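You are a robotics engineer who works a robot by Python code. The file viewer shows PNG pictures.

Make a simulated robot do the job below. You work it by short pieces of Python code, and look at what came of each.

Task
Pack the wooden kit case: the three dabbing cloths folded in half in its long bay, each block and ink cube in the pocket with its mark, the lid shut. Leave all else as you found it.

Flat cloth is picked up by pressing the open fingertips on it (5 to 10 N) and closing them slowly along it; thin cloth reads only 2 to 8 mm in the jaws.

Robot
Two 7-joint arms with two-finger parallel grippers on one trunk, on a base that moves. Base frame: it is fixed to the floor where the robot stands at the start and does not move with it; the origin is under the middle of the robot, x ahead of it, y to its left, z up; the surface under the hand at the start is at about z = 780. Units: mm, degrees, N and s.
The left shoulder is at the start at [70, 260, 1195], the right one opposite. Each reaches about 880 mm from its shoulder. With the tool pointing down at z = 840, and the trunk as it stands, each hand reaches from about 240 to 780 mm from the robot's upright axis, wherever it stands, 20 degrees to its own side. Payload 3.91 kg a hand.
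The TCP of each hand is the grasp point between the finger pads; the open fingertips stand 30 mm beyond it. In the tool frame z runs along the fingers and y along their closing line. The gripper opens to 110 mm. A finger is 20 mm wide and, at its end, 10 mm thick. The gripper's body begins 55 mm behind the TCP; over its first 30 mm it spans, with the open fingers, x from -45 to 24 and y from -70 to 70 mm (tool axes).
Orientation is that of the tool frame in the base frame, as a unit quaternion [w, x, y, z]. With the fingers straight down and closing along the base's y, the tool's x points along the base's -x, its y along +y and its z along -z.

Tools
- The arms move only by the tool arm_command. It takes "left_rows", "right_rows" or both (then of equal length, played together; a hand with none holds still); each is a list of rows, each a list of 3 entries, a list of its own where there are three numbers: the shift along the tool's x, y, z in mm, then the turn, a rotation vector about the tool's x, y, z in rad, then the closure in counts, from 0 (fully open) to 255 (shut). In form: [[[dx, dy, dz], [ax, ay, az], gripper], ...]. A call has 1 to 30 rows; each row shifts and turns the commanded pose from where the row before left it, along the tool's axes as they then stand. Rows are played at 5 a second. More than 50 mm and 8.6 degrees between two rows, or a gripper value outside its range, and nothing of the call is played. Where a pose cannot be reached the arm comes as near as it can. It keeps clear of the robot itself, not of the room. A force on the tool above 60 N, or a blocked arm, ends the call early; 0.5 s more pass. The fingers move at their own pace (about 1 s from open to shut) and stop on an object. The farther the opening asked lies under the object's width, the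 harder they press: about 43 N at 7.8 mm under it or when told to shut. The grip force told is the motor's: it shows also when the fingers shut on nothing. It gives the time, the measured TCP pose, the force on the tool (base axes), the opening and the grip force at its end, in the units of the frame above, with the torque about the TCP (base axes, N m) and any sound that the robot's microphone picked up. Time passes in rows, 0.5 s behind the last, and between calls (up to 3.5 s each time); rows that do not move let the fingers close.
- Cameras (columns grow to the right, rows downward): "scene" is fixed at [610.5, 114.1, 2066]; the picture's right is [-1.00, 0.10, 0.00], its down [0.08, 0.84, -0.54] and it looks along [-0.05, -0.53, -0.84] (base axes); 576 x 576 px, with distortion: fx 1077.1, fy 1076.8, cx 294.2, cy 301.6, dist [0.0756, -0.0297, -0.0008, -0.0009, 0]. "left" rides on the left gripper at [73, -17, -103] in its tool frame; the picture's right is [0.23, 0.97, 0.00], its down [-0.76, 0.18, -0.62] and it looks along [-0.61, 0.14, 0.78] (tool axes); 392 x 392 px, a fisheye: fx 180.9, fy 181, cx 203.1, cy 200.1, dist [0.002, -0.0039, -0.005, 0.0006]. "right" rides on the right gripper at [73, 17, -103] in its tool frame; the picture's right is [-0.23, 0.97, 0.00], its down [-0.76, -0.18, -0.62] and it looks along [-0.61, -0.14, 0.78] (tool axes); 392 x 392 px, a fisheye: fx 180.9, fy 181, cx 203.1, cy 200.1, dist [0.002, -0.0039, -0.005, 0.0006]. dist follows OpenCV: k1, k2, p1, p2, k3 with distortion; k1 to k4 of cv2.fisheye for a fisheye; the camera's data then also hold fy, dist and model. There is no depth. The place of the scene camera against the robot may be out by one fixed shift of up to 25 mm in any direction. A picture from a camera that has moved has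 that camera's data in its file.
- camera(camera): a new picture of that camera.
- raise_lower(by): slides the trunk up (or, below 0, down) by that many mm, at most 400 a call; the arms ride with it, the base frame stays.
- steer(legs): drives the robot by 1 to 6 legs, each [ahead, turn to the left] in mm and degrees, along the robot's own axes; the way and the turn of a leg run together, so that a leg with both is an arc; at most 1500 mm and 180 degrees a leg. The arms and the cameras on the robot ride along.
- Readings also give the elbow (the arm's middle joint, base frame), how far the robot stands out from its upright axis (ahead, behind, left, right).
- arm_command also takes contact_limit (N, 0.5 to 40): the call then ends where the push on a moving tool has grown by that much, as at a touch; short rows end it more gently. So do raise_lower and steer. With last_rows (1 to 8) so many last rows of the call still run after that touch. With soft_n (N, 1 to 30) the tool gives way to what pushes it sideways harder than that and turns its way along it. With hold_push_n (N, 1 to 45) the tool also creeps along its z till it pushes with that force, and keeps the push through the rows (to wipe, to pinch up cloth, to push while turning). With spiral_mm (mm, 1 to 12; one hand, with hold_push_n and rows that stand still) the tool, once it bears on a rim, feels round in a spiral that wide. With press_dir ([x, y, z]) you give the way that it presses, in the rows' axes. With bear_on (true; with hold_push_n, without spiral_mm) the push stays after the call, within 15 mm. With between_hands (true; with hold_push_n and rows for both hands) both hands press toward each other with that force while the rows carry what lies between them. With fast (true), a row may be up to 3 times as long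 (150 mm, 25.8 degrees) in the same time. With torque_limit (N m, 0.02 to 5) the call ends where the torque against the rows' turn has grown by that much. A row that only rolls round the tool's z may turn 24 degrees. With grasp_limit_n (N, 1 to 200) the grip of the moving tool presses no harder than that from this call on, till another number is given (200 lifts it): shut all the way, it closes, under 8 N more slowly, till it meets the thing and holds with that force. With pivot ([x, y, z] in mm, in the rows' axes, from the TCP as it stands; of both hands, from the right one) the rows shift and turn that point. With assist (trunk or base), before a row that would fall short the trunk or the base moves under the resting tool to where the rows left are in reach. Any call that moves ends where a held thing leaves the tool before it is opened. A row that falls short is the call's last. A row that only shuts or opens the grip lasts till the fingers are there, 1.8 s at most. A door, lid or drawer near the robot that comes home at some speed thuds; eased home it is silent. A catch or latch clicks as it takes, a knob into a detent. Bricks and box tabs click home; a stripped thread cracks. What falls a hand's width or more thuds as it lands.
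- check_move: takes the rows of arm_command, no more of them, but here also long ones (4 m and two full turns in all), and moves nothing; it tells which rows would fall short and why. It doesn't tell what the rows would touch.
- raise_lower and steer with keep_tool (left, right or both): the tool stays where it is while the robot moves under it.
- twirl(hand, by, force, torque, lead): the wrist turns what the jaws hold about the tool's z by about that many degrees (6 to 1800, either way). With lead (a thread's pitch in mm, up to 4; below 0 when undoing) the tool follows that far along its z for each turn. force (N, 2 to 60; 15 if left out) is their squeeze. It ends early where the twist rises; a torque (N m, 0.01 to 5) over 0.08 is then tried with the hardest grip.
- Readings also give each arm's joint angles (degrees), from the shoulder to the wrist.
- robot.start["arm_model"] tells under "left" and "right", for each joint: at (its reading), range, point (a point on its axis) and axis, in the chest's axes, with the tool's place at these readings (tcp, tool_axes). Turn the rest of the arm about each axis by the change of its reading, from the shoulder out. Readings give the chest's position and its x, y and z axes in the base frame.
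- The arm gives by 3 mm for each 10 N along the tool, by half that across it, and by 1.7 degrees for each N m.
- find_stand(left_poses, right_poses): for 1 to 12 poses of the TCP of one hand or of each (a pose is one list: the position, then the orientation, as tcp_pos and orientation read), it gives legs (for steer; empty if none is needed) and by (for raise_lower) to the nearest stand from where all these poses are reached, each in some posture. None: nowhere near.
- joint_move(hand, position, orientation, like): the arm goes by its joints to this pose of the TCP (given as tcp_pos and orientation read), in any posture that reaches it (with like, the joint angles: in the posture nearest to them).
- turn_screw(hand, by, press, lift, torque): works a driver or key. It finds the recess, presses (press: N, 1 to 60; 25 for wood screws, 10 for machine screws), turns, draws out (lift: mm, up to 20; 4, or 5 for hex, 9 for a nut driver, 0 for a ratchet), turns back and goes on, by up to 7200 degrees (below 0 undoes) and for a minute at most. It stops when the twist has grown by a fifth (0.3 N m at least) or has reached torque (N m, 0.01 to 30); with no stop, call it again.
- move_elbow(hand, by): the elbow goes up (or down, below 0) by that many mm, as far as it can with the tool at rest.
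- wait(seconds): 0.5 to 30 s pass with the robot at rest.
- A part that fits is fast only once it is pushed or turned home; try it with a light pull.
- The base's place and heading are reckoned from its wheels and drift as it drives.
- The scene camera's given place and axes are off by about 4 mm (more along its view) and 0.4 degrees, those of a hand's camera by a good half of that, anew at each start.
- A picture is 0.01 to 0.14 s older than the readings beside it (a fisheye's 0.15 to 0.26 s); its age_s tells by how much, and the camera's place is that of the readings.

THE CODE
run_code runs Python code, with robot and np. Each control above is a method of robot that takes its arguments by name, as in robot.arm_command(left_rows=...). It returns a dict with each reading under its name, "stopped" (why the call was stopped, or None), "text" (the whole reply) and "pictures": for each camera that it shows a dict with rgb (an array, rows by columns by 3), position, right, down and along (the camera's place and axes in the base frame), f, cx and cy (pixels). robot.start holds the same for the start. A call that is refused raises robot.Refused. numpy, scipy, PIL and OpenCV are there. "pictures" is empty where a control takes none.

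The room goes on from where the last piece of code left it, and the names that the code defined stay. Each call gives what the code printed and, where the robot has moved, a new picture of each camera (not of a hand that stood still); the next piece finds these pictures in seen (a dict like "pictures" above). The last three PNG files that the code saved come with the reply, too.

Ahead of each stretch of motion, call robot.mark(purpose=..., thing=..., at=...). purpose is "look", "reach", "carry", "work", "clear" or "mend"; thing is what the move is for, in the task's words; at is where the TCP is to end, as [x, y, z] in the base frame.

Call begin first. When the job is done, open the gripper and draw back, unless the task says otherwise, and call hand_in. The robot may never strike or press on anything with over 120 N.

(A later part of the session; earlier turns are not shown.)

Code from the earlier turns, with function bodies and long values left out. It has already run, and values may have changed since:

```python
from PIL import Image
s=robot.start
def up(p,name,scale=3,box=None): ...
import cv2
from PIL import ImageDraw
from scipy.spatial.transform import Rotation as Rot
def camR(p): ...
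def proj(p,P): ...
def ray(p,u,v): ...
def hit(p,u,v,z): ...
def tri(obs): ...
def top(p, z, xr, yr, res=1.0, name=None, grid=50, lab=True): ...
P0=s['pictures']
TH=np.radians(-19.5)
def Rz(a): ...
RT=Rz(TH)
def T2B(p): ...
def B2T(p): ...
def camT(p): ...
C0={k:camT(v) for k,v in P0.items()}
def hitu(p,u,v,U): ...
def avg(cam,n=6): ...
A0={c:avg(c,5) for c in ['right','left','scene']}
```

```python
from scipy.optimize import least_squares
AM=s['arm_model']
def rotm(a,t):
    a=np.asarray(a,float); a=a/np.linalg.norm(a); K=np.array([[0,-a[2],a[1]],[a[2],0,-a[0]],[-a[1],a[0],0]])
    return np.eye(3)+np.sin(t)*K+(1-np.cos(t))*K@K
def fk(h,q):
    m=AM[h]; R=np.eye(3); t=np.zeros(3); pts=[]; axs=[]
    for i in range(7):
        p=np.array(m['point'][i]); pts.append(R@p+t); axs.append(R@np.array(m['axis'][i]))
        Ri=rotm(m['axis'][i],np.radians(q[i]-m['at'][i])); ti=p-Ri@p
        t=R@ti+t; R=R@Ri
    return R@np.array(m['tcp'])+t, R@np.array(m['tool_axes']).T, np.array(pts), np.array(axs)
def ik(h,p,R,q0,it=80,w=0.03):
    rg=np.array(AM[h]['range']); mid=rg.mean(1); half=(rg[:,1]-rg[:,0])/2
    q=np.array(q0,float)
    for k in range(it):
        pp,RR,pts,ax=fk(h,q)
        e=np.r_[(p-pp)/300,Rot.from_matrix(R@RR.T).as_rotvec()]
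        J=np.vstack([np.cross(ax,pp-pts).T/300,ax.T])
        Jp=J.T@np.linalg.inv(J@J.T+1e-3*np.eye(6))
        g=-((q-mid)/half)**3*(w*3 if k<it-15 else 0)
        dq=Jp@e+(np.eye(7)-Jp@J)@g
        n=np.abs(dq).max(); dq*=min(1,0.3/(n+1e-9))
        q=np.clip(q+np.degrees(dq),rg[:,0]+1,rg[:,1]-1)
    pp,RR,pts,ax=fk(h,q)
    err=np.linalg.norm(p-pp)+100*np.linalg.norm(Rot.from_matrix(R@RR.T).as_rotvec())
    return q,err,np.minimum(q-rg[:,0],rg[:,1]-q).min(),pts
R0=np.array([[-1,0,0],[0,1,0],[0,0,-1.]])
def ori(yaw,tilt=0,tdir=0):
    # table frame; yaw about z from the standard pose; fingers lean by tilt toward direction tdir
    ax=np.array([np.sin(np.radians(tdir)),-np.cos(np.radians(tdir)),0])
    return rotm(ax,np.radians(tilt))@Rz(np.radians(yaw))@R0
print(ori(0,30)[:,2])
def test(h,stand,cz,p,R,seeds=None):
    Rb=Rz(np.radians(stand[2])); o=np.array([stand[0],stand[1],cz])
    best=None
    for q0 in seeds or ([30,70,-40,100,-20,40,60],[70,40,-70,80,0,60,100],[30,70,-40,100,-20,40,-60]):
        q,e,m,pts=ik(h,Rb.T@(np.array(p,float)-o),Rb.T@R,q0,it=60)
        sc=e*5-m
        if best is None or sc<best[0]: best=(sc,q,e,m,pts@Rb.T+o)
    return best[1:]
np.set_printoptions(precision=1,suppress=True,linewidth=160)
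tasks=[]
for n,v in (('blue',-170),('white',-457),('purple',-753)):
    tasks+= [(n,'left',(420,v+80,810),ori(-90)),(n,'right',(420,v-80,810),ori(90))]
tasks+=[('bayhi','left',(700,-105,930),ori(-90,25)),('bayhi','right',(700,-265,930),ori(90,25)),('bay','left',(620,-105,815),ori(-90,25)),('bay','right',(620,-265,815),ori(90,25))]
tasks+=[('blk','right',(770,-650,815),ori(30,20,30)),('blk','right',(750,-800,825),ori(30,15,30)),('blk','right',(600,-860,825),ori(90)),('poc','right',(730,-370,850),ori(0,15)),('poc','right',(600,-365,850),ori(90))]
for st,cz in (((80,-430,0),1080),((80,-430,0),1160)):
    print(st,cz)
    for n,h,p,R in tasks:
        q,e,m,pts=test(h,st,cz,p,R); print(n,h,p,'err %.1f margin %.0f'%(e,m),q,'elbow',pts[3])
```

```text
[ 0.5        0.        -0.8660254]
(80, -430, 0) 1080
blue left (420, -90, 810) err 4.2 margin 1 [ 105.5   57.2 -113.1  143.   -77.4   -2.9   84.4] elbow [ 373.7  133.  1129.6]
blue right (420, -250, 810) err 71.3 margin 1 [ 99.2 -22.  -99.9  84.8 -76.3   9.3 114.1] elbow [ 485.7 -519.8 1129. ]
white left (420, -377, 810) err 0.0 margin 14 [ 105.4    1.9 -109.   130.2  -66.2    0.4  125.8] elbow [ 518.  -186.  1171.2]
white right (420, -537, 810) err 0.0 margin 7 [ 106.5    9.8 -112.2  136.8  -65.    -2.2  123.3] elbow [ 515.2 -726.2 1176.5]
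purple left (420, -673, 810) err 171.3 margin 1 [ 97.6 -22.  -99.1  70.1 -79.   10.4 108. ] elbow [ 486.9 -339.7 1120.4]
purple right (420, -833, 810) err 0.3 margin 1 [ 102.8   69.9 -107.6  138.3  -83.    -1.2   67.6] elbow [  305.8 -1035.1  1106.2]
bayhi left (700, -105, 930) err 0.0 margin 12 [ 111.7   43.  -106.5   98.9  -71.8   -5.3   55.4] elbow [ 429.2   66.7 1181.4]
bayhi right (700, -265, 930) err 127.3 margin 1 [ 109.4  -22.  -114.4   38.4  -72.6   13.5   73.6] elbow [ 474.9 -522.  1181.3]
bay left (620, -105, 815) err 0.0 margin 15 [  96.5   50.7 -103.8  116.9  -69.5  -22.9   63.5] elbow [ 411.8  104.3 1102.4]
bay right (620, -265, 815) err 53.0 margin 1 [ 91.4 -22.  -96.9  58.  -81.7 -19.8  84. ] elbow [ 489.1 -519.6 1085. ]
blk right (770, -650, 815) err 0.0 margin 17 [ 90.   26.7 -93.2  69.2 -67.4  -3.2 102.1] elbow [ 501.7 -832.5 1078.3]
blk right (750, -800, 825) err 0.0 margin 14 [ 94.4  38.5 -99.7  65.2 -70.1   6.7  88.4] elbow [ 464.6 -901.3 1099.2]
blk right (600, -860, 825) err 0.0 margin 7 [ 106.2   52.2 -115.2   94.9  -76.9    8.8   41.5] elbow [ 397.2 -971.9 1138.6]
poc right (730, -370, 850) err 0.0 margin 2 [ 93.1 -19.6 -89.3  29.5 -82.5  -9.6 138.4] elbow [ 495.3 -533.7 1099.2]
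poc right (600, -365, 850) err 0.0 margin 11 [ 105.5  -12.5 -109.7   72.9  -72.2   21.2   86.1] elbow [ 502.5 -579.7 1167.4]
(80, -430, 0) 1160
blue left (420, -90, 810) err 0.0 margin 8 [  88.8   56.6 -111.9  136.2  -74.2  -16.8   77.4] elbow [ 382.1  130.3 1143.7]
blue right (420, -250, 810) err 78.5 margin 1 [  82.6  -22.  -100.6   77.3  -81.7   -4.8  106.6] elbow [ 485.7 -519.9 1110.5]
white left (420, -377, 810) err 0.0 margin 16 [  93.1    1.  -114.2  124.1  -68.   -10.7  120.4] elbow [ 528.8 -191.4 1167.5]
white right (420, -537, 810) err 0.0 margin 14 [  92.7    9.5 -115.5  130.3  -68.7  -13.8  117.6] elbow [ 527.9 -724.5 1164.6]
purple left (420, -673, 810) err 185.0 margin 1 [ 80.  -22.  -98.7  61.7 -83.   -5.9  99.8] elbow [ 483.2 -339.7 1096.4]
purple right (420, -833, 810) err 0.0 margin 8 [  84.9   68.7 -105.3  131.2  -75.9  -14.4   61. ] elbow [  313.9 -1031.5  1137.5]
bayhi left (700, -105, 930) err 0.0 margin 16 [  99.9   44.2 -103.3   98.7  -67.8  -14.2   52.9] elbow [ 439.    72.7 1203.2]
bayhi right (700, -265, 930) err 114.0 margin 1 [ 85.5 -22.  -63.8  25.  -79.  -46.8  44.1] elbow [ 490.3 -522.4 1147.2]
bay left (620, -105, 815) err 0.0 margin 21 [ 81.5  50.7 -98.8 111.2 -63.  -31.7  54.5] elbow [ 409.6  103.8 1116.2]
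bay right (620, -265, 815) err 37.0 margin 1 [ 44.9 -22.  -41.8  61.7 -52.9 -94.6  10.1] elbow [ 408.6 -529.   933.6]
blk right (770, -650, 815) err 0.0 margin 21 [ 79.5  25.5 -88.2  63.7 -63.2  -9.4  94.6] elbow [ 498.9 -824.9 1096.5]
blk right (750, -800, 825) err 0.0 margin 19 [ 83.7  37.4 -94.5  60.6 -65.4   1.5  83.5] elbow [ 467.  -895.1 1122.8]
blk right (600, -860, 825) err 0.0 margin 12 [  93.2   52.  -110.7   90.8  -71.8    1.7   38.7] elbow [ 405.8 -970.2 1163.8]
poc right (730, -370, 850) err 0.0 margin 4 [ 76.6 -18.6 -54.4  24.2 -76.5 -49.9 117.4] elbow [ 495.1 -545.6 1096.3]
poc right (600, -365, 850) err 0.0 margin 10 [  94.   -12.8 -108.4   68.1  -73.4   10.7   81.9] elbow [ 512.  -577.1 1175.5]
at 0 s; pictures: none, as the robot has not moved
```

```python
def ev(pos,cz,verbose=True):
    out=[]
    def hd(u,v): return np.degrees(np.arctan2(v-pos[1],u-pos[0]))
    T=[]
    for n,v,k in (('blue',-170,0.8),('white',-457,0.5),('purple',-753,0.9)):
        H=hd(420,v)*k
        for z in (810,980):
            T+= [(n,H,'left',(420,v+80,z),ori(-90)),(n,H,'right',(420,v-80,z),ori(90))]
    H=hd(660,-185)
    T+=[('bayhi',H,'left',(700,-105,940),ori(-90,25)),('bayhi',H,'right',(700,-265,940),ori(90,25)),('bay',H,'left',(620,-105,815),ori(-90,25)),('bay',H,'right',(620,-265,815),ori(90,25))]
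    T+=[('blk',H,'right',(770,-650,815),ori(30,20,30)),('blk',H,'right',(750,-800,825),ori(30,15,30)),('blk',H,'right',(600,-860,825),ori(90)),('poc',H,'right',(730,-370,880),ori(0,15)),('poc',H,'right',(730,-370,880),ori(90)),('poc',H,'right',(600,-365,850),ori(90))]
    for n,H,h,p,R in T:
        q,e,m,pts=test(h,(pos[0],pos[1],H),cz,p,R,seeds=([90,20,-100,100,-70,0,100],))
        print(n,'H%.0f'%H,h,p,'err %.1f m %.0f'%(e,m),q.round(0),'elb',pts[3].round(0))
np.set_printoptions(precision=1,suppress=True,linewidth=160)
for pos,cz in (((40,-400),1195),((40,-400),1120)):
    print(pos,cz); ev(pos,cz)
```

```text
(40, -400) 1195
blue H25 left (420, -90, 810) err 0.0 m 15 [  87.   16. -111.  100.  -69.   -7.   59.] elb [ 298.   90. 1164.]
blue H25 right (420, -250, 810) err 0.0 m 13 [  86.    1. -110.  104.  -71.   -9.  127.] elb [ 547. -430. 1155.]
blue H25 left (420, -90, 980) err 0.0 m 15 [ 111.   17. -111.  111.  -69.   14.   68.] elb [ 277.   86. 1318.]
blue H25 right (420, -250, 980) err 0.0 m 16 [ 111.    3. -106.  115.  -68.   13.  137.] elb [ 532. -445. 1324.]
white H-4 left (420, -377, 810) err 0.0 m 14 [  87.    4. -113.  114.  -70.  -12.  112.] elb [ 506. -177. 1161.]
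white H-4 right (420, -537, 810) err 0.0 m 15 [  87.   13. -114.  117.  -69.  -14.   98.] elb [ 459. -751. 1162.]
white H-4 left (420, -377, 980) err 0.0 m 18 [ 113.    6. -106.  125.  -66.   11.  123.] elb [ 482. -165. 1333.]
white H-4 right (420, -537, 980) err 0.0 m 15 [ 113.   15. -108.  129.  -67.   10.  109.] elb [ 432. -758. 1330.]
purple H-39 left (420, -673, 810) err 0.0 m 11 [  84.    2. -107.   91.  -73.   -6.  127.] elb [ 542. -487. 1149.]
purple H-39 right (420, -833, 810) err 0.0 m 14 [  86.    8. -110.   74.  -70.    2.   28.] elb [ 211. -902. 1158.]
purple H-39 left (420, -673, 980) err 0.0 m 13 [ 109.    3. -107.  102.  -71.   15.  138.] elb [ 534. -473. 1311.]
purple H-39 right (420, -833, 980) err 0.0 m 14 [ 109.    9. -114.   85.  -70.   20.   37.] elb [ 195. -897. 1305.]
bayhi H19 left (700, -105, 940) err 0.0 m 20 [ 91.   5. -96.  55. -64.  -9.  30.] elb [ 378.   -3. 1199.]
bayhi H19 right (700, -265, 940) err 0.0 m 8 [  96.    3. -105.   69.  -76.  -14.   85.] elb [ 545. -489. 1229.]
bay H19 left (620, -105, 815) err 0.0 m 25 [ 76.  16. -92.  76. -59. -27.  33.] elb [ 338.   55. 1101.]
bay H19 right (620, -265, 815) err 0.0 m 8 [  81.    2. -104.   77.  -76.  -30.   95.] elb [ 539. -486. 1131.]
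blk H19 right (770, -650, 815) err 0.0 m 25 [ 69.  55. -80.  74. -59. -11.  93.] elb [ 502. -825. 1112.]
blk H19 right (750, -800, 825) err 0.0 m 22 [ 71.  65. -84.  65. -62.   1.  78.] elb [ 466. -878. 1138.]
blk H19 right (600, -860, 825) err 0.0 m 12 [ 70.  81. -88.  90. -72.  -3.  28.] elb [ 394. -942. 1165.]
poc H19 right (730, -370, 880) err 0.0 m 3 [ 84.  18. -89.  66. -81. -19. 156.] elb [ 567. -582. 1155.]
poc H19 right (730, -370, 880) err 0.0 m 10 [  92.    9. -112.   48.  -74.   16.   60.] elb [ 559. -529. 1196.]
poc H19 right (600, -365, 850) err 0.0 m 13 [  91.   18. -109.   90.  -71.    1.   91.] elb [ 569. -585. 1192.]
(40, -400) 1120
blue H25 left (420, -90, 810) err 0.0 m 15 [  98.   16. -112.  107.  -69.    2.   65.] elb [ 296.   91. 1160.]
blue H25 right (420, -250, 810) err 0.0 m 15 [  97.    1. -109.  111.  -69.    0.  133.] elb [ 547. -429. 1159.]
blue H25 left (420, -90, 980) err 0.0 m 14 [ 121.   17. -110.  111.  -70.   24.   68.] elb [ 252.   77. 1301.]
blue H25 right (420, -250, 980) err 0.0 m 16 [ 121.    4. -102.  115.  -68.   24.  137.] elb [ 511. -466. 1308.]
white H-4 left (420, -377, 810) err 0.0 m 16 [  99.    4. -111.  121.  -68.   -3.  119.] elb [ 504. -178. 1166.]
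white H-4 right (420, -537, 810) err 0.0 m 16 [  99.   13. -113.  125.  -68.   -4.  105.] elb [ 457. -750. 1166.]
white H-4 left (420, -377, 980) err 0.0 m 18 [ 122.    8. -101.  124.  -66.   22.  122.] elb [ 454. -147. 1317.]
white H-4 right (420, -537, 980) err 0.0 m 15 [ 122.   17. -103.  129.  -68.   22.  108.] elb [ 400. -769. 1313.]
purple H-39 left (420, -673, 810) err 0.0 m 12 [  96.    2. -108.   98.  -72.    3.  134.] elb [ 544. -487. 1149.]
purple H-39 right (420, -833, 810) err 0.0 m 14 [  96.    9. -112.   81.  -70.    9.   34.] elb [ 207. -907. 1150.]
purple H-39 left (420, -673, 980) err 0.0 m 13 [ 119.    4. -105.  102.  -71.   25.  137.] elb [ 516. -455. 1296.]
purple H-39 right (420, -833, 980) err 0.0 m 13 [ 118.    8. -116.   84.  -71.   30.   36.] elb [ 182. -879. 1287.]
bayhi H19 left (700, -105, 940) err 0.0 m 17 [ 100.    5. -100.   57.  -67.   -0.   35.] elb [ 374.   -8. 1183.]
bayhi H19 right (700, -265, 940) err 0.0 m 7 [ 106.    2. -109.   71.  -77.   -3.   87.] elb [ 533. -489. 1218.]
bay H19 left (620, -105, 815) err 0.0 m 20 [ 87.  16. -97.  82. -64. -20.  44.] elb [ 347.   62. 1095.]
bay H19 right (620, -265, 815) err 0.0 m 8 [  94.    2. -110.   86.  -76.  -18.  104.] elb [ 543. -481. 1139.]
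blk H19 right (770, -650, 815) err 0.0 m 18 [ 81.  58. -85.  80. -66.  -8.  99.] elb [ 504. -835. 1085.]
blk H19 right (750, -800, 825) err 0.0 m 14 [ 84.  68. -89.  70. -70.   2.  81.] elb [ 463. -888. 1103.]
blk H19 right (600, -860, 825) err 9.4 m 1 [ 88.  83. -93.  94. -83.  -1.  30.] elb [ 385. -949. 1115.]
poc H19 right (730, -370, 880) err 0.0 m 2 [ 95.  18. -97.  71. -82.  -8. 162.] elb [ 567. -583. 1151.]
poc H19 right (730, -370, 880) err 0.0 m 8 [ 101.   10. -117.   54.  -76.   24.   63.] elb [ 555. -534. 1180.]
poc H19 right (600, -365, 850) err 0.0 m 13 [ 102.   18. -111.   95.  -71.   10.   95.] elb [ 564. -589. 1184.]
at 0 s; pictures: none, as the robot has not moved
```

```python
from scipy.spatial.transform import Slerp
ST={'r':s}
def q2R(q): return Rot.from_quat([q[1],q[2],q[3],q[0]]).as_matrix()
def R2q(R):
    x,y,z,w=Rot.from_matrix(R).as_quat(); return [float(w),float(x),float(y),float(z)]
RD=dict(s)
def upd(r):
    for k,v in r.items():
        if k not in('pictures','text'): RD[k]=v
    ST['r']=r; return r
def pose(h): return B2T(RD[h+'_tcp_pos']), RT.T@q2R(RD[h+'_orientation'])
def cnt(w): return int(round(np.clip(255*(1-w/110.),0,255)))
GR={'left':0,'right':0}
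def samples(starts,wps,v=42,w=7.0,smooth=True):
    # starts: {h:(p,R)}, wps: {h:[(p,R,grip or None),...]} of equal length
    hs=list(wps); K=len(wps[hs[0]]); seg=[]
    Ps={h:[np.array(starts[h][0],float)]+[np.array(x[0],float) for x in wps[h]] for h in hs}
    Rs={h:[starts[h][1]]+[x[1] for x in wps[h]] for h in hs}
    vs=v if hasattr(v,'__len__') else [v]*K
    for i in range(K):
        seg.append(max(1e-3,max(max(np.linalg.norm(Ps[h][i+1]-Ps[h][i])/vs[i],np.degrees(Rot.from_matrix(Rs[h][i].T@Rs[h][i+1]).magnitude())/w) for h in hs)))
    S=np.r_[0,np.cumsum(seg)]; n=max(1,int(np.ceil(S[-1]-1e-6))); t=np.linspace(0,S[-1],n+1)
    out={}
    for h in hs:
        P=np.stack([np.interp(t,S,np.array(Ps[h])[:,k]) for k in range(3)],1)
        Q=Slerp(S,Rot.from_matrix(np.array(Rs[h])))(np.clip(t,0,S[-1])).as_quat()
        for i in range(1,len(Q)):
            if Q[i]@Q[i-1]<0: Q[i]*=-1
        g=GR[h]; gs=[]
        for x in wps[h]:
            if len(x)>2 and x[2] is not None: g=x[2]
            gs.append(g)
        G=[gs[min(K-1,np.searchsorted(S,tt-1e-9)-1)] for tt in t[1:]]
        X=np.hstack([P,Q])
        if smooth and n>2:
            X=np.vstack([X[:1],X[:1],X,X[-1:],X[-1:]]); X=(X[:-2]+2*X[1:-1]+X[2:])/4; G=[G[0]]+G+[G[-1]]
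        out[h]=[(x[:3],Rot.from_quat(x[3:]).as_matrix(),g) for x,g in zip(X[1:],G)]
    return out
def torows(start,smp):
    p,R=start; rows=[]
    for p2,R2,g in smp:
        rows.append([[float(a) for a in R.T@(p2-p)],[float(a) for a in Rot.from_matrix(R.T@R2).as_rotvec()],int(g)]); p,R=p2,R2
    return rows
def show():
    for h in ('left','right'):
        p,R=pose(h); print(h,'tcp',p,'z',(R[:,2]*100).round(0),'x',(R[:,0]*100).round(0),'w',RD[h+'_gripper_width'],'gf',RD[h+'_grip_force'],'F',B2T(RD[h+'_wrist_force']),'elb',B2T(RD[h+'_elbow']).round(0),'q',np.round(RD[h+'_joint angles']))
    x=RD['robot x, y, heading']; print('t',RD['time_s'],'base',B2T([x[0],x[1],0])[:2],'hd %.1f'%(x[2]-np.degrees(TH)),'chest z',RD['chest position'][2],'stopped',RD['stopped'])
def mkrows(wps,v=42,w=7.0,smooth=True,starts=None):
    starts=starts or {h:pose(h) for h in wps}
    sm=samples(starts,wps,v,w,smooth)
    return {h+'_rows':torows(starts[h],sm[h]) for h in wps}
def chk(wps,**k):
    starts={h:pose(h) for h in wps}
    rows={h+'_rows':torows(starts[h],[(np.array(x[0],float),x[1],GR[h]) for x in wps[h]]) for h in wps}
    return robot.check_move(**rows)['text']
def go(wps,v=42,w=7.0,smooth=True,quiet=False,starts=None,**kw):
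    rows=mkrows(wps,v,w,smooth,starts); n=len(list(rows.values())[0]); nc=int(np.ceil(n/30)); per=int(np.ceil(n/nc))
    for i in range(0,n,per):
        r=upd(robot.arm_command(**{k:x[i:i+per] for k,x in rows.items()},**kw))
        for k,x in rows.items(): GR[k[:-5]]=x[i:i+per][-1][2]
        if r['stopped']: break
    if not quiet: show()
    extra=[l for l in r['text'].split('\n') if not l.startswith(('left_','right_','time_s','trunk travel','robot x','stands out','chest'))]
    if extra: print(extra)
    return r
def mark(purpose,thing,at): robot.mark(purpose=purpose,thing=thing,at=[float(a) for a in T2B(at)])
H0=19.5
RB=Rz(np.radians(H0))
ready={'left':(RB@np.array([420,95,910.]),RB@ori(-90,25)),'right':(RB@np.array([420,-95,910.]),RB@ori(90,25))}
for h in ready:
    q,e,m,pts=test(h,(0,0,H0),1130,*ready[h],seeds=([90,20,-100,100,-70,0,100],)); print(h,q,e,m,pts[3])
print(chk({'right':[(ready['right'][0]+[0,0,65],ready['right'][1])]}))
```

```text
left [ 117.9    2.2 -116.7  137.   -69.1  -17.   130.9] 2.7536961906127335e-13 7.0134744390182675 [ 305.3  370.6 1295. ]
right [ 117.8    2.3 -116.8  137.   -69.1  -17.1  130.9] 3.5240018372270306e-13 6.96720732429273 [ 470.6  -95.8 1295. ]
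right hand would fall short: row 1 (row 1: joint 2, 4 at its end (1 is at the shoulder); short by 347.0 mm and 82.0 degrees; another posture of the arm reaches the last pose; with assist the robot looks for a place from which the rows are in reach)
at 0 s; pictures: scene
```

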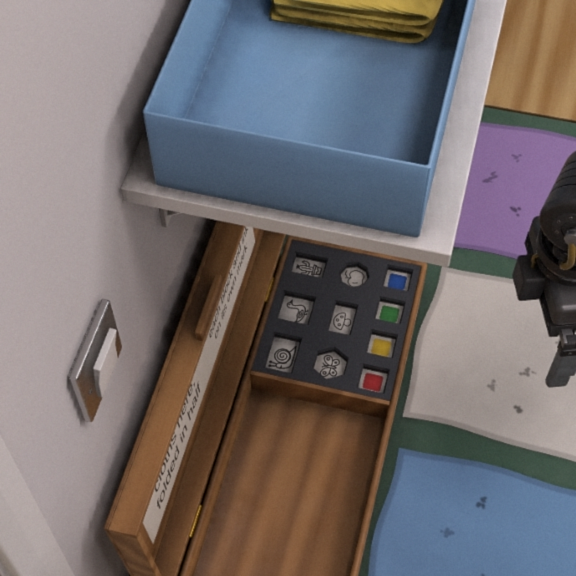

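```python
def selfmotion(h,stand,cz,p,R,q0=(90,20,-100,100,-70,0,100)):
    Rb=Rz(np.radians(stand[2])); o=np.array([stand[0],stand[1],cz]); pl=Rb.T@(np.array(p,float)-o); Rl=Rb.T@R
    q,e,m,pts=ik(h,pl,Rl,q0,it=60)
    if e>1: return None
    rg=np.array(AM[h]['range']); res=[(q.copy(),m,pts[3]@Rb.T+o)]
    for sg in (1,-1):
        qq=q.copy(); prev=None; L=[]
        for k in range(40):
            pp,RR,pts,ax=fk(h,qq); J=np.vstack([np.cross(ax,pp-pts).T/300,ax.T]); n=np.linalg.svd(J)[2][-1]
            if prev is None: n=n*sg
            elif n@prev<0: n=-n
            prev=n
            qq,e,m,pts=ik(h,pl,Rl,qq+n*7,it=4,w=0)
            if e>1 or m<1.5: break
            L.append((qq.copy(),m,pts[3]@Rb.T+o))
        res=res+L if sg==1 else L[::-1]+res
    return res
for cz in (1195,1120):
  for p,R in (((440,-95,880),ori(90)),((440,-95,960),ori(90)),((470,-95,960),ori(90,30)),((700,-95,960),ori(90,30))):
    L=selfmotion('right',(0,0,0),cz,p,R); print(cz,p,R[:,2].round(1),len(L))
    for q,m,e in L[::max(1,len(L)//5)]+[L[-1]]: print('   ',q.round(0),round(m),e.round(0))
```

```text
1195 (440, -95, 880) [ 0.  0. -1.] 12
    [ 116.   -2. -143.  115.  -32.    6.  106.] 4 [ 419. -228. 1341.]
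    [ 112.    3. -136.  114.  -41.    4.  104.] 11 [ 429. -256. 1319.]
    [ 108.    7. -128.  114.  -51.    3.  102.] 19 [ 436. -279. 1293.]
    [ 103.   10. -120.  113.  -60.    1.  100.] 24 [ 441. -299. 1263.]
    [  97.   12. -111.  113.  -69.   -1.   99.] 15 [ 444. -313. 1231.]
    [  92.   14. -103.  112.  -78.   -3.   97.] 6 [ 444. -323. 1198.]
    [ 89.  15. -99. 111. -82.  -5.  96.] 2 [ 443. -326. 1181.]
1195 (440, -95, 960) [ 0.  0. -1.] 13
    [ 130.   -3. -145.  119.  -25.   15.  109.] 2 [ 374. -223. 1419.]
    [ 126.    2. -138.  118.  -35.   14.  107.] 9 [ 389. -251. 1401.]
    [ 122.    6. -130.  118.  -45.   13.  106.] 17 [ 402. -276. 1378.]
    [ 117.   10. -122.  117.  -55.   12.  104.] 25 [ 414. -296. 1351.]
    [ 111.   12. -114.  117.  -64.   10.  103.] 20 [ 424. -312. 1321.]
    [ 106.   14. -105.  116.  -73.    9.  101.] 11 [ 432. -323. 1289.]
    [100.  15. -97. 116. -82.   7. 100.] 2 [ 438. -329. 1255.]
    [100.  15. -97. 116. -82.   7. 100.] 2 [ 438. -329. 1255.]
1195 (470, -95, 960) [ 0.5  0.  -0.9] 10
    [ 130.  -11. -144.  130.  -37.  -23.  124.] 3 [ 367. -171. 1414.]
    [ 126.   -5. -137.  129.  -47.  -23.  123.] 10 [ 387. -203. 1396.]
    [ 121.   -1. -129.  129.  -57.  -23.  123.] 15 [ 405. -230. 1372.]
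    [ 115.    3. -122.  129.  -67.  -23.  123.] 15 [ 419. -254. 1343.]
    [ 110.    6. -114.  129.  -76.  -24.  122.] 8 [ 431. -272. 1311.]
    [ 107.    7. -110.  129.  -81.  -24.  122.] 3 [ 436. -280. 1293.]
1195 (700, -95, 960) [ 0.5  0.  -0.9] 16
    [ 83.  10. -74.  67. -81. -36.  49.] 3 [ 446. -295. 1159.]
    [ 90.  10. -89.  69. -74. -26.  55.] 10 [ 448. -297. 1194.]
    [  96.    9. -103.   72.  -67.  -17.   61.] 17 [ 446. -292. 1230.]
    [ 103.    7. -117.   74.  -58.   -9.   69.] 26 [ 442. -279. 1265.]
    [ 109.    3. -130.   77.  -48.   -2.   77.] 17 [ 436. -258. 1297.]
    [ 114.   -2. -143.   78.  -37.    3.   85.] 4 [ 426. -230. 1323.]
    [ 114.   -2. -143.   78.  -37.    3.   85.] 4 [ 426. -230. 1323.]
1120 (440, -95, 880) [ 0.  0. -1.] 13
    [ 130.   -3. -145.  118.  -25.   14.  109.] 2 [ 377. -222. 1341.]
    [ 126.    2. -138.  118.  -35.   14.  107.] 9 [ 391. -251. 1322.]
    [ 121.    6. -130.  118.  -45.   13.  106.] 17 [ 404. -275. 1299.]
    [ 116.    9. -122.  117.  -55.   11.  104.] 25 [ 416. -296. 1272.]
    [ 111.   12. -114.  117.  -64.   10.  103.] 20 [ 426. -312. 1242.]
    [ 105.   14. -106.  116.  -73.    8.  101.] 11 [ 433. -323. 1209.]
    [ 99.  15. -97. 115. -82.   6. 100.] 2 [ 439. -329. 1176.]
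    [ 99.  15. -97. 115. -82.   6. 100.] 2 [ 439. -329. 1176.]
1120 (440, -95, 960) [ 0.  0. -1.] 13
    [110.  16. -94. 116. -82.  17. 101.] 2 [ 421. -333. 1244.]
    [ 116.   15. -103.  117.  -73.   19.  102.] 11 [ 409. -328. 1275.]
    [ 121.   13. -111.  117.  -64.   21.  103.] 20 [ 396. -319. 1306.]
    [ 127.   11. -119.  118.  -55.   23.  104.] 26 [ 380. -306. 1334.]
    [ 132.    8. -127.  118.  -45.   24.  106.] 20 [ 364. -287. 1358.]
    [ 136.    4. -135.  119.  -35.   25.  108.] 12 [ 347. -265. 1380.]
    [ 140.   -0. -142.  119.  -25.   26.  109.] 5 [ 330. -238. 1396.]
    [ 140.   -0. -142.  119.  -25.   26.  109.] 5 [ 330. -238. 1396.]
1120 (470, -95, 960) [ 0.5  0.  -0.9] 11
    [ 144.   -8. -142.  131.  -31.  -11.  121.] 5 [ 309. -186. 1405.]
    [ 139.   -3. -135.  131.  -41.  -12.  121.] 12 [ 332. -216. 1391.]
    [ 134.    1. -128.  131.  -51.  -12.  121.] 13 [ 354. -243. 1371.]
    [ 129.    5. -121.  131.  -61.  -12.  121.] 13 [ 375. -266. 1346.]
    [ 123.    8. -113.  131.  -71.  -12.  120.] 13 [ 394. -283. 1317.]
    [ 117.   10. -105.  131.  -80.  -12.  120.] 4 [ 410. -295. 1285.]
    [ 117.   10. -105.  131.  -80.  -12.  120.] 4 [ 410. -295. 1285.]
1120 (700, -95, 960) [ 0.5  0.  -0.9] 13
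    [ 98.  10. -88.  69. -80. -20.  57.] 4 [ 444. -293. 1172.]
    [102.   9. -97.  71. -74. -13.  61.] 10 [ 441. -291. 1195.]
    [ 106.    8. -107.   73.  -68.   -8.   65.] 16 [ 436. -286. 1218.]
    [ 111.    7. -116.   75.  -62.   -2.   69.] 22 [ 429. -278. 1240.]
    [ 114.    5. -124.   76.  -55.    2.   74.] 23 [ 422. -266. 1261.]
    [ 118.    2. -133.   78.  -47.    6.   79.] 14 [ 414. -252. 1280.]
    [ 121.   -1. -141.   79.  -39.   10.   84.] 6 [ 405. -234. 1296.]
    [ 121.   -1. -141.   79.  -39.   10.   84.] 6 [ 405. -234. 1296.]
at 0 s; pictures: none, as the robot has not moved
```

```python
S=88
T=[]
for n,v in (('blue',-170),('white',-457)):
    for z in (810,960):
        T+= [(n,'left',(420,v+S,z),ori(-90)),(n,'right',(420,v-S,z),ori(90))]
T+=[('bayhi','left',(680,-180+S,960),ori(-90,28)),('bayhi','right',(680,-180-S,960),ori(90,28)),('bay','left',(610,-180+S,815),ori(-90,28)),('bay','right',(610,-180-S,815),ori(90,28))]
for cz in (1120,1195):
 for st in ((-55,-320,0),(-55,-350,4),(-55,-390,9),(-30,-330,0),(-30,-370,6)):
    o=[test(h,st,cz,p,R,seeds=([90,20,-100,100,-70,0,100],)) for n,h,p,R in T]
    print(cz,st,'margins',[int(x[2]) if x[1]<1 else -int(x[1]) for x in o],'max elbow u',max(x[3][3][0] for x in o).round(0))
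```

```text
1120 (-55, -320, 0) margins [12, 12, 9, 13, 13, 12, 15, 10, 14, -45, 19, 11] max elbow u 383.0
1120 (-55, -350, 4) margins [12, 12, 9, 13, 13, 12, 14, 10, 15, -26, 20, 12] max elbow u 391.0
1120 (-55, -390, 9) margins [12, 12, 9, 13, 13, 12, 14, 10, 16, -11, 22, 11] max elbow u 410.0
1120 (-30, -330, 0) margins [11, 10, 9, 12, 14, 12, 16, 10, 13, -9, 18, 11] max elbow u 410.0
1120 (-30, -370, 6) margins [12, 12, 9, 13, 14, 12, 16, 10, 15, 4, 20, 9] max elbow u 422.0
1195 (-55, -320, 0) margins [13, 11, 11, 12, 12, 13, 14, 11, 17, -48, 25, 11] max elbow u 381.0
1195 (-55, -350, 4) margins [13, 11, 11, 13, 12, 13, 14, 11, 19, -27, 27, 12] max elbow u 388.0
1195 (-55, -390, 9) margins [14, 11, 11, 13, 12, 13, 13, 11, 21, -11, 29, 12] max elbow u 410.0
1195 (-30, -330, 0) margins [13, 10, 10, 11, 12, 13, 15, 12, 17, 1, 24, 11] max elbow u 409.0
1195 (-30, -370, 6) margins [13, 11, 11, 12, 13, 13, 15, 12, 18, 6, 27, 13] max elbow u 417.0
at 0 s; pictures: none, as the robot has not moved
```

```python
mark('reach','blue dabbing cloth',(420,-170,900))
r=upd(robot.steer(legs=[[-30,0],[-160,70.5],[-281,0]])); print(r['text']); show()
```

```text
time_s: 5.9
left_tcp_pos: [-57.7, 127.8, 1173.1]
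left_orientation: [0.001, -0.566, 0.824, 0.001]
left_wrist_force: [-0.2, -0.1, -0.3]
left_wrist_torque: [0.01, -0.03, -0.01]
left_gripper_width: 109.9
left_grip_force: 0.1
left_joint angles: [144.9, -11.5, -138.3, 84.0, -30.0, 58.6, -165.5]
left_elbow: [-299.0, -11.0, 1481.0]
right_tcp_pos: [261.0, -233.9, 1121.6]
right_orientation: [0.0, -0.567, 0.824, 0.001]
right_wrist_force: [-0.2, -0.2, -0.1]
right_wrist_torque: [0.02, -0.01, 0.0]
right_gripper_width: 109.9
right_grip_force: 0.1
right_joint angles: [6.2, 138.0, -2.3, 139.1, -52.9, 33.1, 146.7]
right_elbow: [253.0, -468.0, 1477.0]
trunk travel left (down, up): [-705.0, 235.0]
robot x, y, heading: [-248.5, -347.9, 69.2]
stands out: [560.0, 280.0, 330.0, 600.0]
chest position: [-253.1, -350.7, 1194.6]
chest axes: [[0.3575, 0.9339, 0.0011], [-0.9339, 0.3575, 0.0002], [-0.0002, -0.0011, 1.0]]
left tcp [ -97.1  101.2 1173.1] z [  -0.    0. -100.] x [  -3. -100.   -0.] w 109.9 gf 0.1 F [-0.2 -0.2 -0.3] elb [-278. -110. 1481.] q [ 145.  -12. -138.   84.  -30.   59. -166.]
right tcp [ 324.1 -133.4 1121.6] z [  -0.    0. -100.] x [  -3. -100.   -0.] w 109.9 gf 0.1 F [-0.1 -0.3 -0.1] elb [ 395. -357. 1477.] q [  6. 138.  -2. 139. -53.  33. 147.]
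t 5.9 base [-118.1 -410.9] hd 88.7 chest z 1194.6 stopped None
at 6 s; pictures: scene, right, left
```

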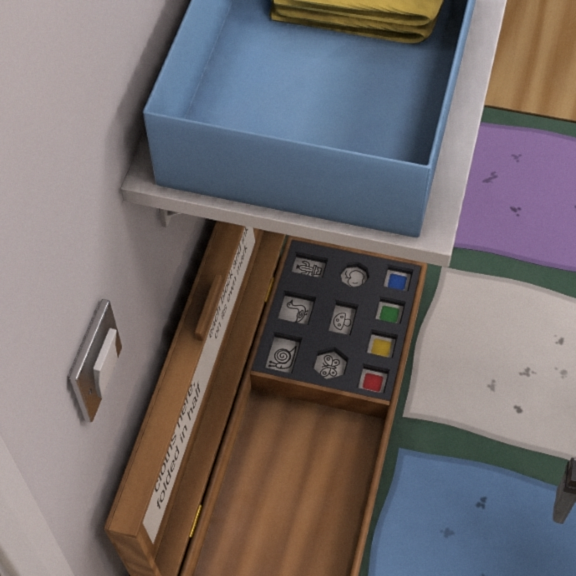

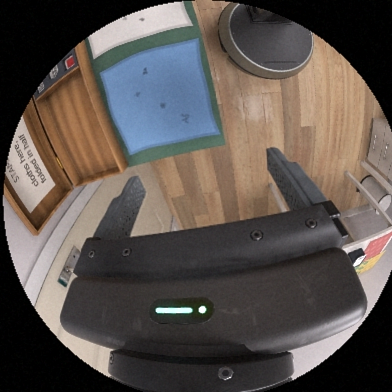

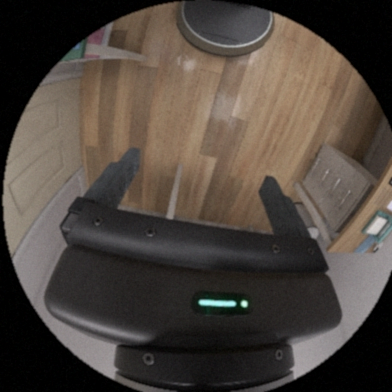

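```python
def base():
    x=RD['robot x, y, heading']; p=B2T([x[0],x[1],0]); return np.array([p[0],p[1],x[2]-np.degrees(TH)])
A1=camT(avg('right',4))
b=base(); fin=np.array([0,-370,7.0])
tg={'left':((420,-170+S,905),ori(-90)),'right':((420,-170-S,905),ori(90))}
for h in ('left','right'):
    p,R=tg[h]
    q,e,m,pts=test(h,fin,1195,p,R,seeds=([90,20,-100,100,-70,0,100],))
    D=Rz(np.radians(b[2]-fin[2])); pn=D@(np.array(p)-[fin[0],fin[1],0])+[b[0],b[1],0]; Rn=D@R
    print(h,q,e,m,pts[3],pn)
    mark('reach','blue dabbing cloth',p)
    r=upd(robot.joint_move(hand=h,position=[float(a) for a in T2B(pn)],orientation=R2q(RT@Rn),like=[float(a) for a in q])); show()
    print(r['text'].split('\n')[-3:])
    if r['stopped']: break
```

```text
left [ 100.8   34.3 -112.1  119.3  -71.8    0.1   76.2] 1.9988652045648557e-13 12.187229180226907 [ 337.2  124.7 1244.9] [-342.5   46.3  905. ]
left tcp [-342.    46.8  904.6] z [   0.   -0. -100.] x [-99.  14.  -0.] w 109.9 gf 0.2 F [-0.1 -0.  -0.1] elb [-558.   -7. 1248.] q [ 102.   34. -113.  119.  -71.    1.   76.]
right tcp [ 324.2 -132.1 1121.2] z [  -0.    0. -100.] x [  -3. -100.   -0.] w 109.9 gf 0.0 F [ 0.2 -0.2  0. ] elb [ 394. -357. 1476.] q [  6. 138.  -2. 139. -53.  33. 147.]
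t 11.0 base [-118.1 -410.9] hd 88.7 chest z 1193.6 stopped None
['stands out: [530.0, 280.0, 520.0, 600.0]', 'chest position: [-252.6, -349.4, 1193.6]', 'chest axes: [[0.3575, 0.9339, -0.0002], [-0.9339, 0.3575, 0.0002], [0.0003, 0.0001, 1.0]]']
right [  99.7  -10.2 -108.1   94.3  -69.5    8.1  111.4] 4.846678557977855e-13 12.786321898040967 [ 450.1 -479.8 1247.7] [-168.3   20.9  905. ]
Traceback (most recent call last):
  File "code11", line 13, in <module>
    r=upd(robot.joint_move(hand=h,position=[float(a) for a in T2B(pn)],orientation=R2q(RT@Rn),like=[float(a) for a in q])); show()
          ~~~~~~~~~~~~~~~~^^^^^^^^^^^^^^^^^^^^^^^^^^^^^^^^^^^^^^^^^^^^^^^^^^^^^^^^^^^^^^^^^^^^^^^^^^^^^^^^^^^^^^^^^^^^^^^
Refused: it found no way there; nothing moved
at 11 s; pictures: scene, left
```

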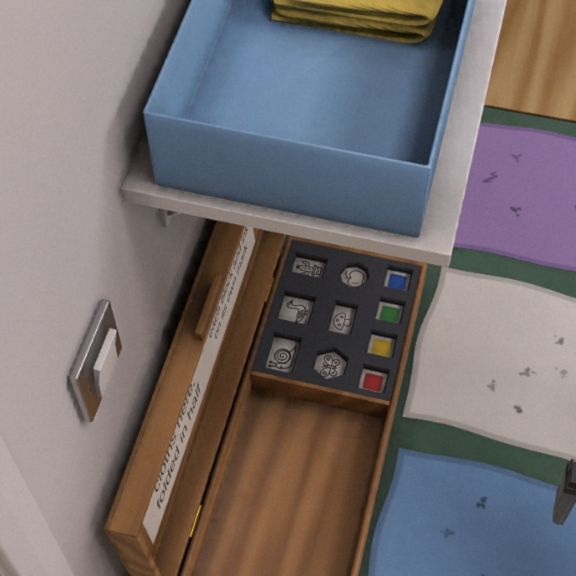

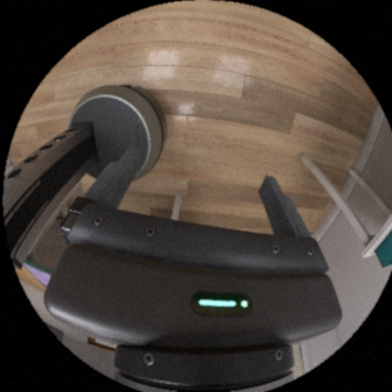

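```python
q0=np.array(RD['right_joint angles']); q1=q.copy()
for t in np.linspace(0,1,9):
    pp,RR,pts,ax=fk('right',q0+(q1-q0)*t); print(round(t,2),pp,RR[:,2].round(2),pts[3])
D=Rz(np.radians(b[2])); o=np.array([b[0],b[1],0])
def RF(p,R): return (D@np.array(p,float)+o, D@R)
print(chk({'right':[RF((430,-380,1000),ori(40)),RF((480,-150,930),ori(75)),(pn,Rn)]}))
print(chk({'right':[RF((500,-400,1050),ori(45)),RF((500,-150,930),ori(75)),(pn,Rn)]}))
print(chk({'right':[(pn,Rn)]}))
```

```text
0.0 [ 292.6 -437.9  -72.1] [-0.  0. -1.] [  69.8 -513.4  282.7]
0.12 [ 312.  -454.1 -118.4] [ 0.1  0.3 -0.9] [  42.9 -593.1  180.1]
0.25 [ 346.2 -428.7 -178.6] [ 0.2  0.5 -0.8] [  64.9 -634.1   63.8]
0.38 [ 390.  -357.3 -230.7] [ 0.1  0.7 -0.7] [ 133.4 -632.3  -37.1]
0.5 [ 426.2 -251.9 -260.6] [-0.   0.8 -0.7] [ 231.5 -588.7  -99.4]
0.62 [ 439.9 -136.8 -271.2] [-0.2  0.7 -0.7] [ 333.4 -509.1 -111.8]
0.75 [ 431.8  -38.2 -276.4] [-0.3  0.6 -0.8] [ 412.4 -403.6  -78.2]
0.88 [ 420.9   27.2 -285.1] [-0.2  0.3 -0.9] [ 448.4 -284.1  -15.4]
1.0 [ 430.5   60.  -290. ] [-0.  0. -1.] [ 433.3 -163.8   52.7]
right hand would fall short: row 2, 3 (row 2: joint 1, 2 at its end (1 is at the shoulder); short by 96.0 mm and 14.0 degrees; another posture of the arm reaches the last pose; with assist the robot looks for a place from which the rows are in reach)
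right hand would fall short: row 2, 3 (row 2: joint 1, 2 at its end (1 is at the shoulder); short by 112.0 mm and 12.0 degrees; another posture of the arm reaches the last pose; with assist the robot looks for a place from which the rows are in reach)
right hand would fall short: row 1 (row 1: joint 2, 4 at its end (1 is at the shoulder); short by 490.0 mm and 72.0 degrees; another posture of the arm reaches the last pose; with assist the robot looks for a place from which the rows are in reach)
at 11 s; pictures: scene
```

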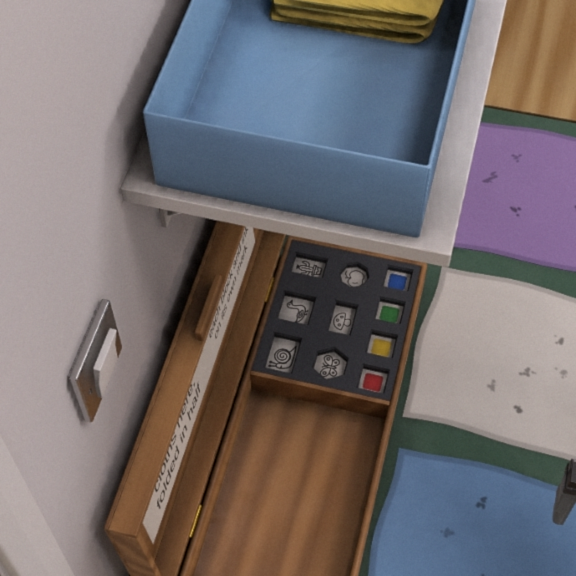

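```python
L1=avg('left',5)
up(L1,'a.png',3)
up(L1,'b.png',7,(0,150,120,330))
up(A1,'c.png',3)
```

```text
at 11 s; pictures: a.png, b.png, c.png
```

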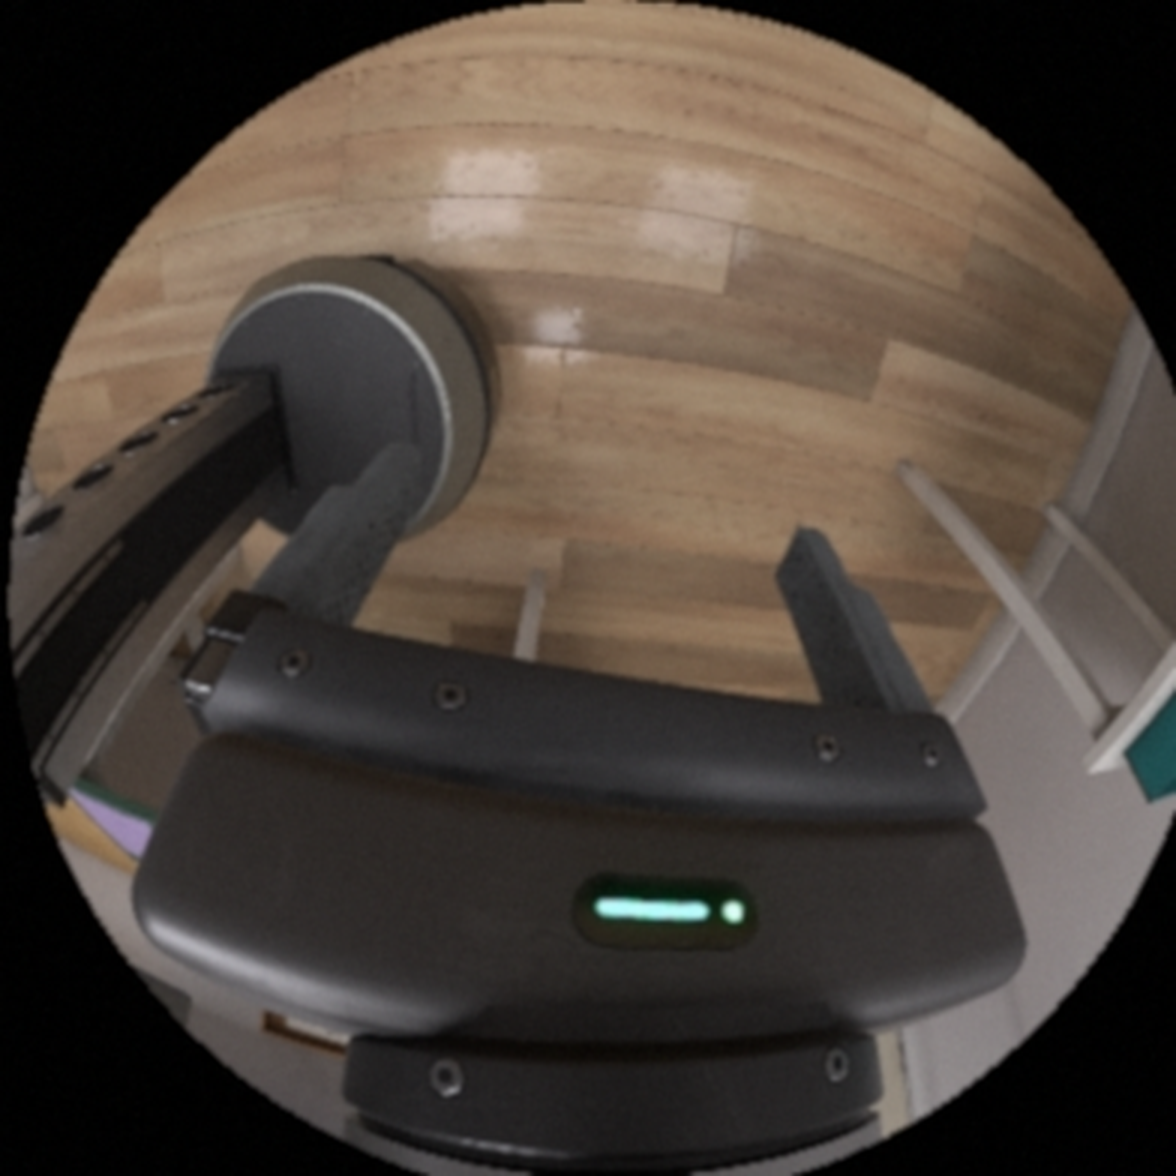

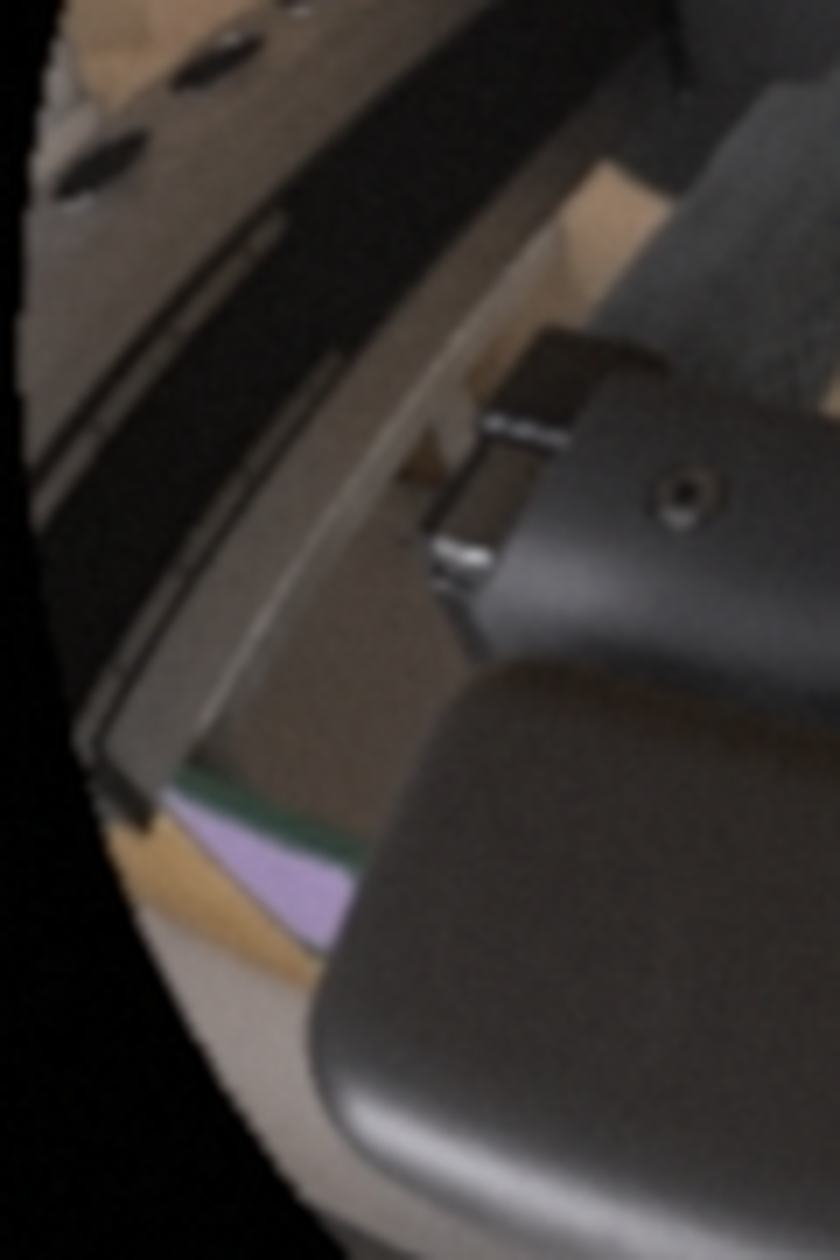

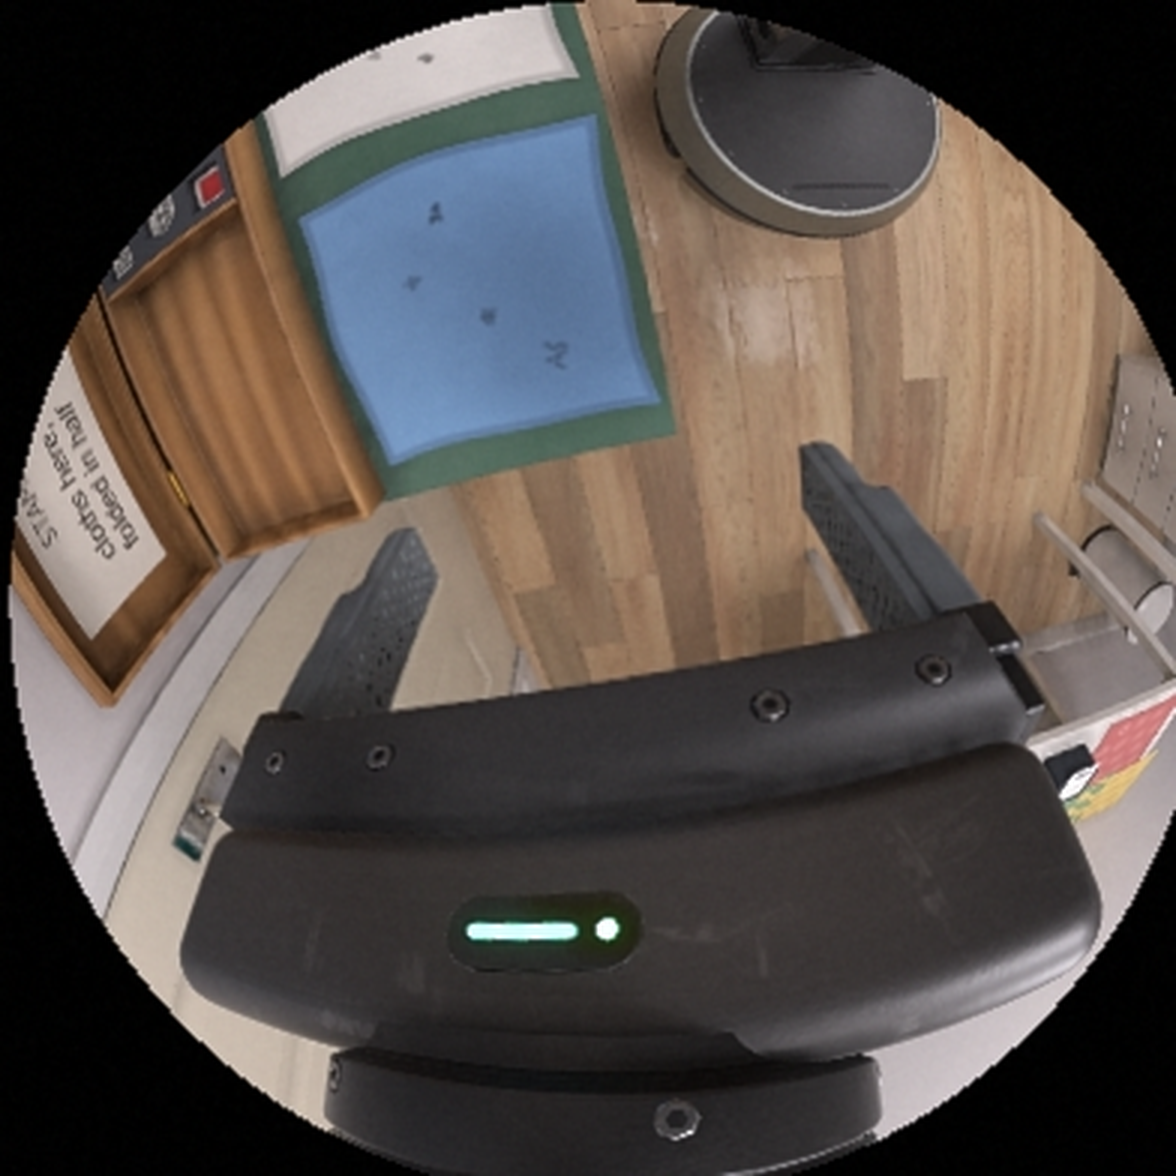

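```python
mark('reach','blue dabbing cloth',(420,-258,905))
r=upd(robot.steer(legs=[[0,-47]])); show()
A2=camT(avg('right',5)); up(A2,'a.png',3); top(A2,780,(0,900),(-1200,50),1.0,'b.png')
```

```text
left tcp [ 54.3  64.8 904.9] z [  -0.   -0. -100.] x [-58.  81.  -0.] w 109.9 gf 0.0 F [-0.1 -0.  -0.1] elb [-135.  183. 1248.] q [ 102.   34. -113.  119.  -71.    1.   76.]
right tcp [ 391.1 -537.1 1121.3] z [  -0.    0. -100.] x [-73. -68.  -0.] w 109.9 gf 0.1 F [-0.1 -0.3  0.2] elb [ 278. -744. 1476.] q [  6. 138.  -2. 139. -53.  33. 147.]
t 14.0 base [-121.5 -410.6] hd 43.1 chest z 1193.6 stopped None
at 14 s; pictures: scene, right, left, a.png, b.png
```

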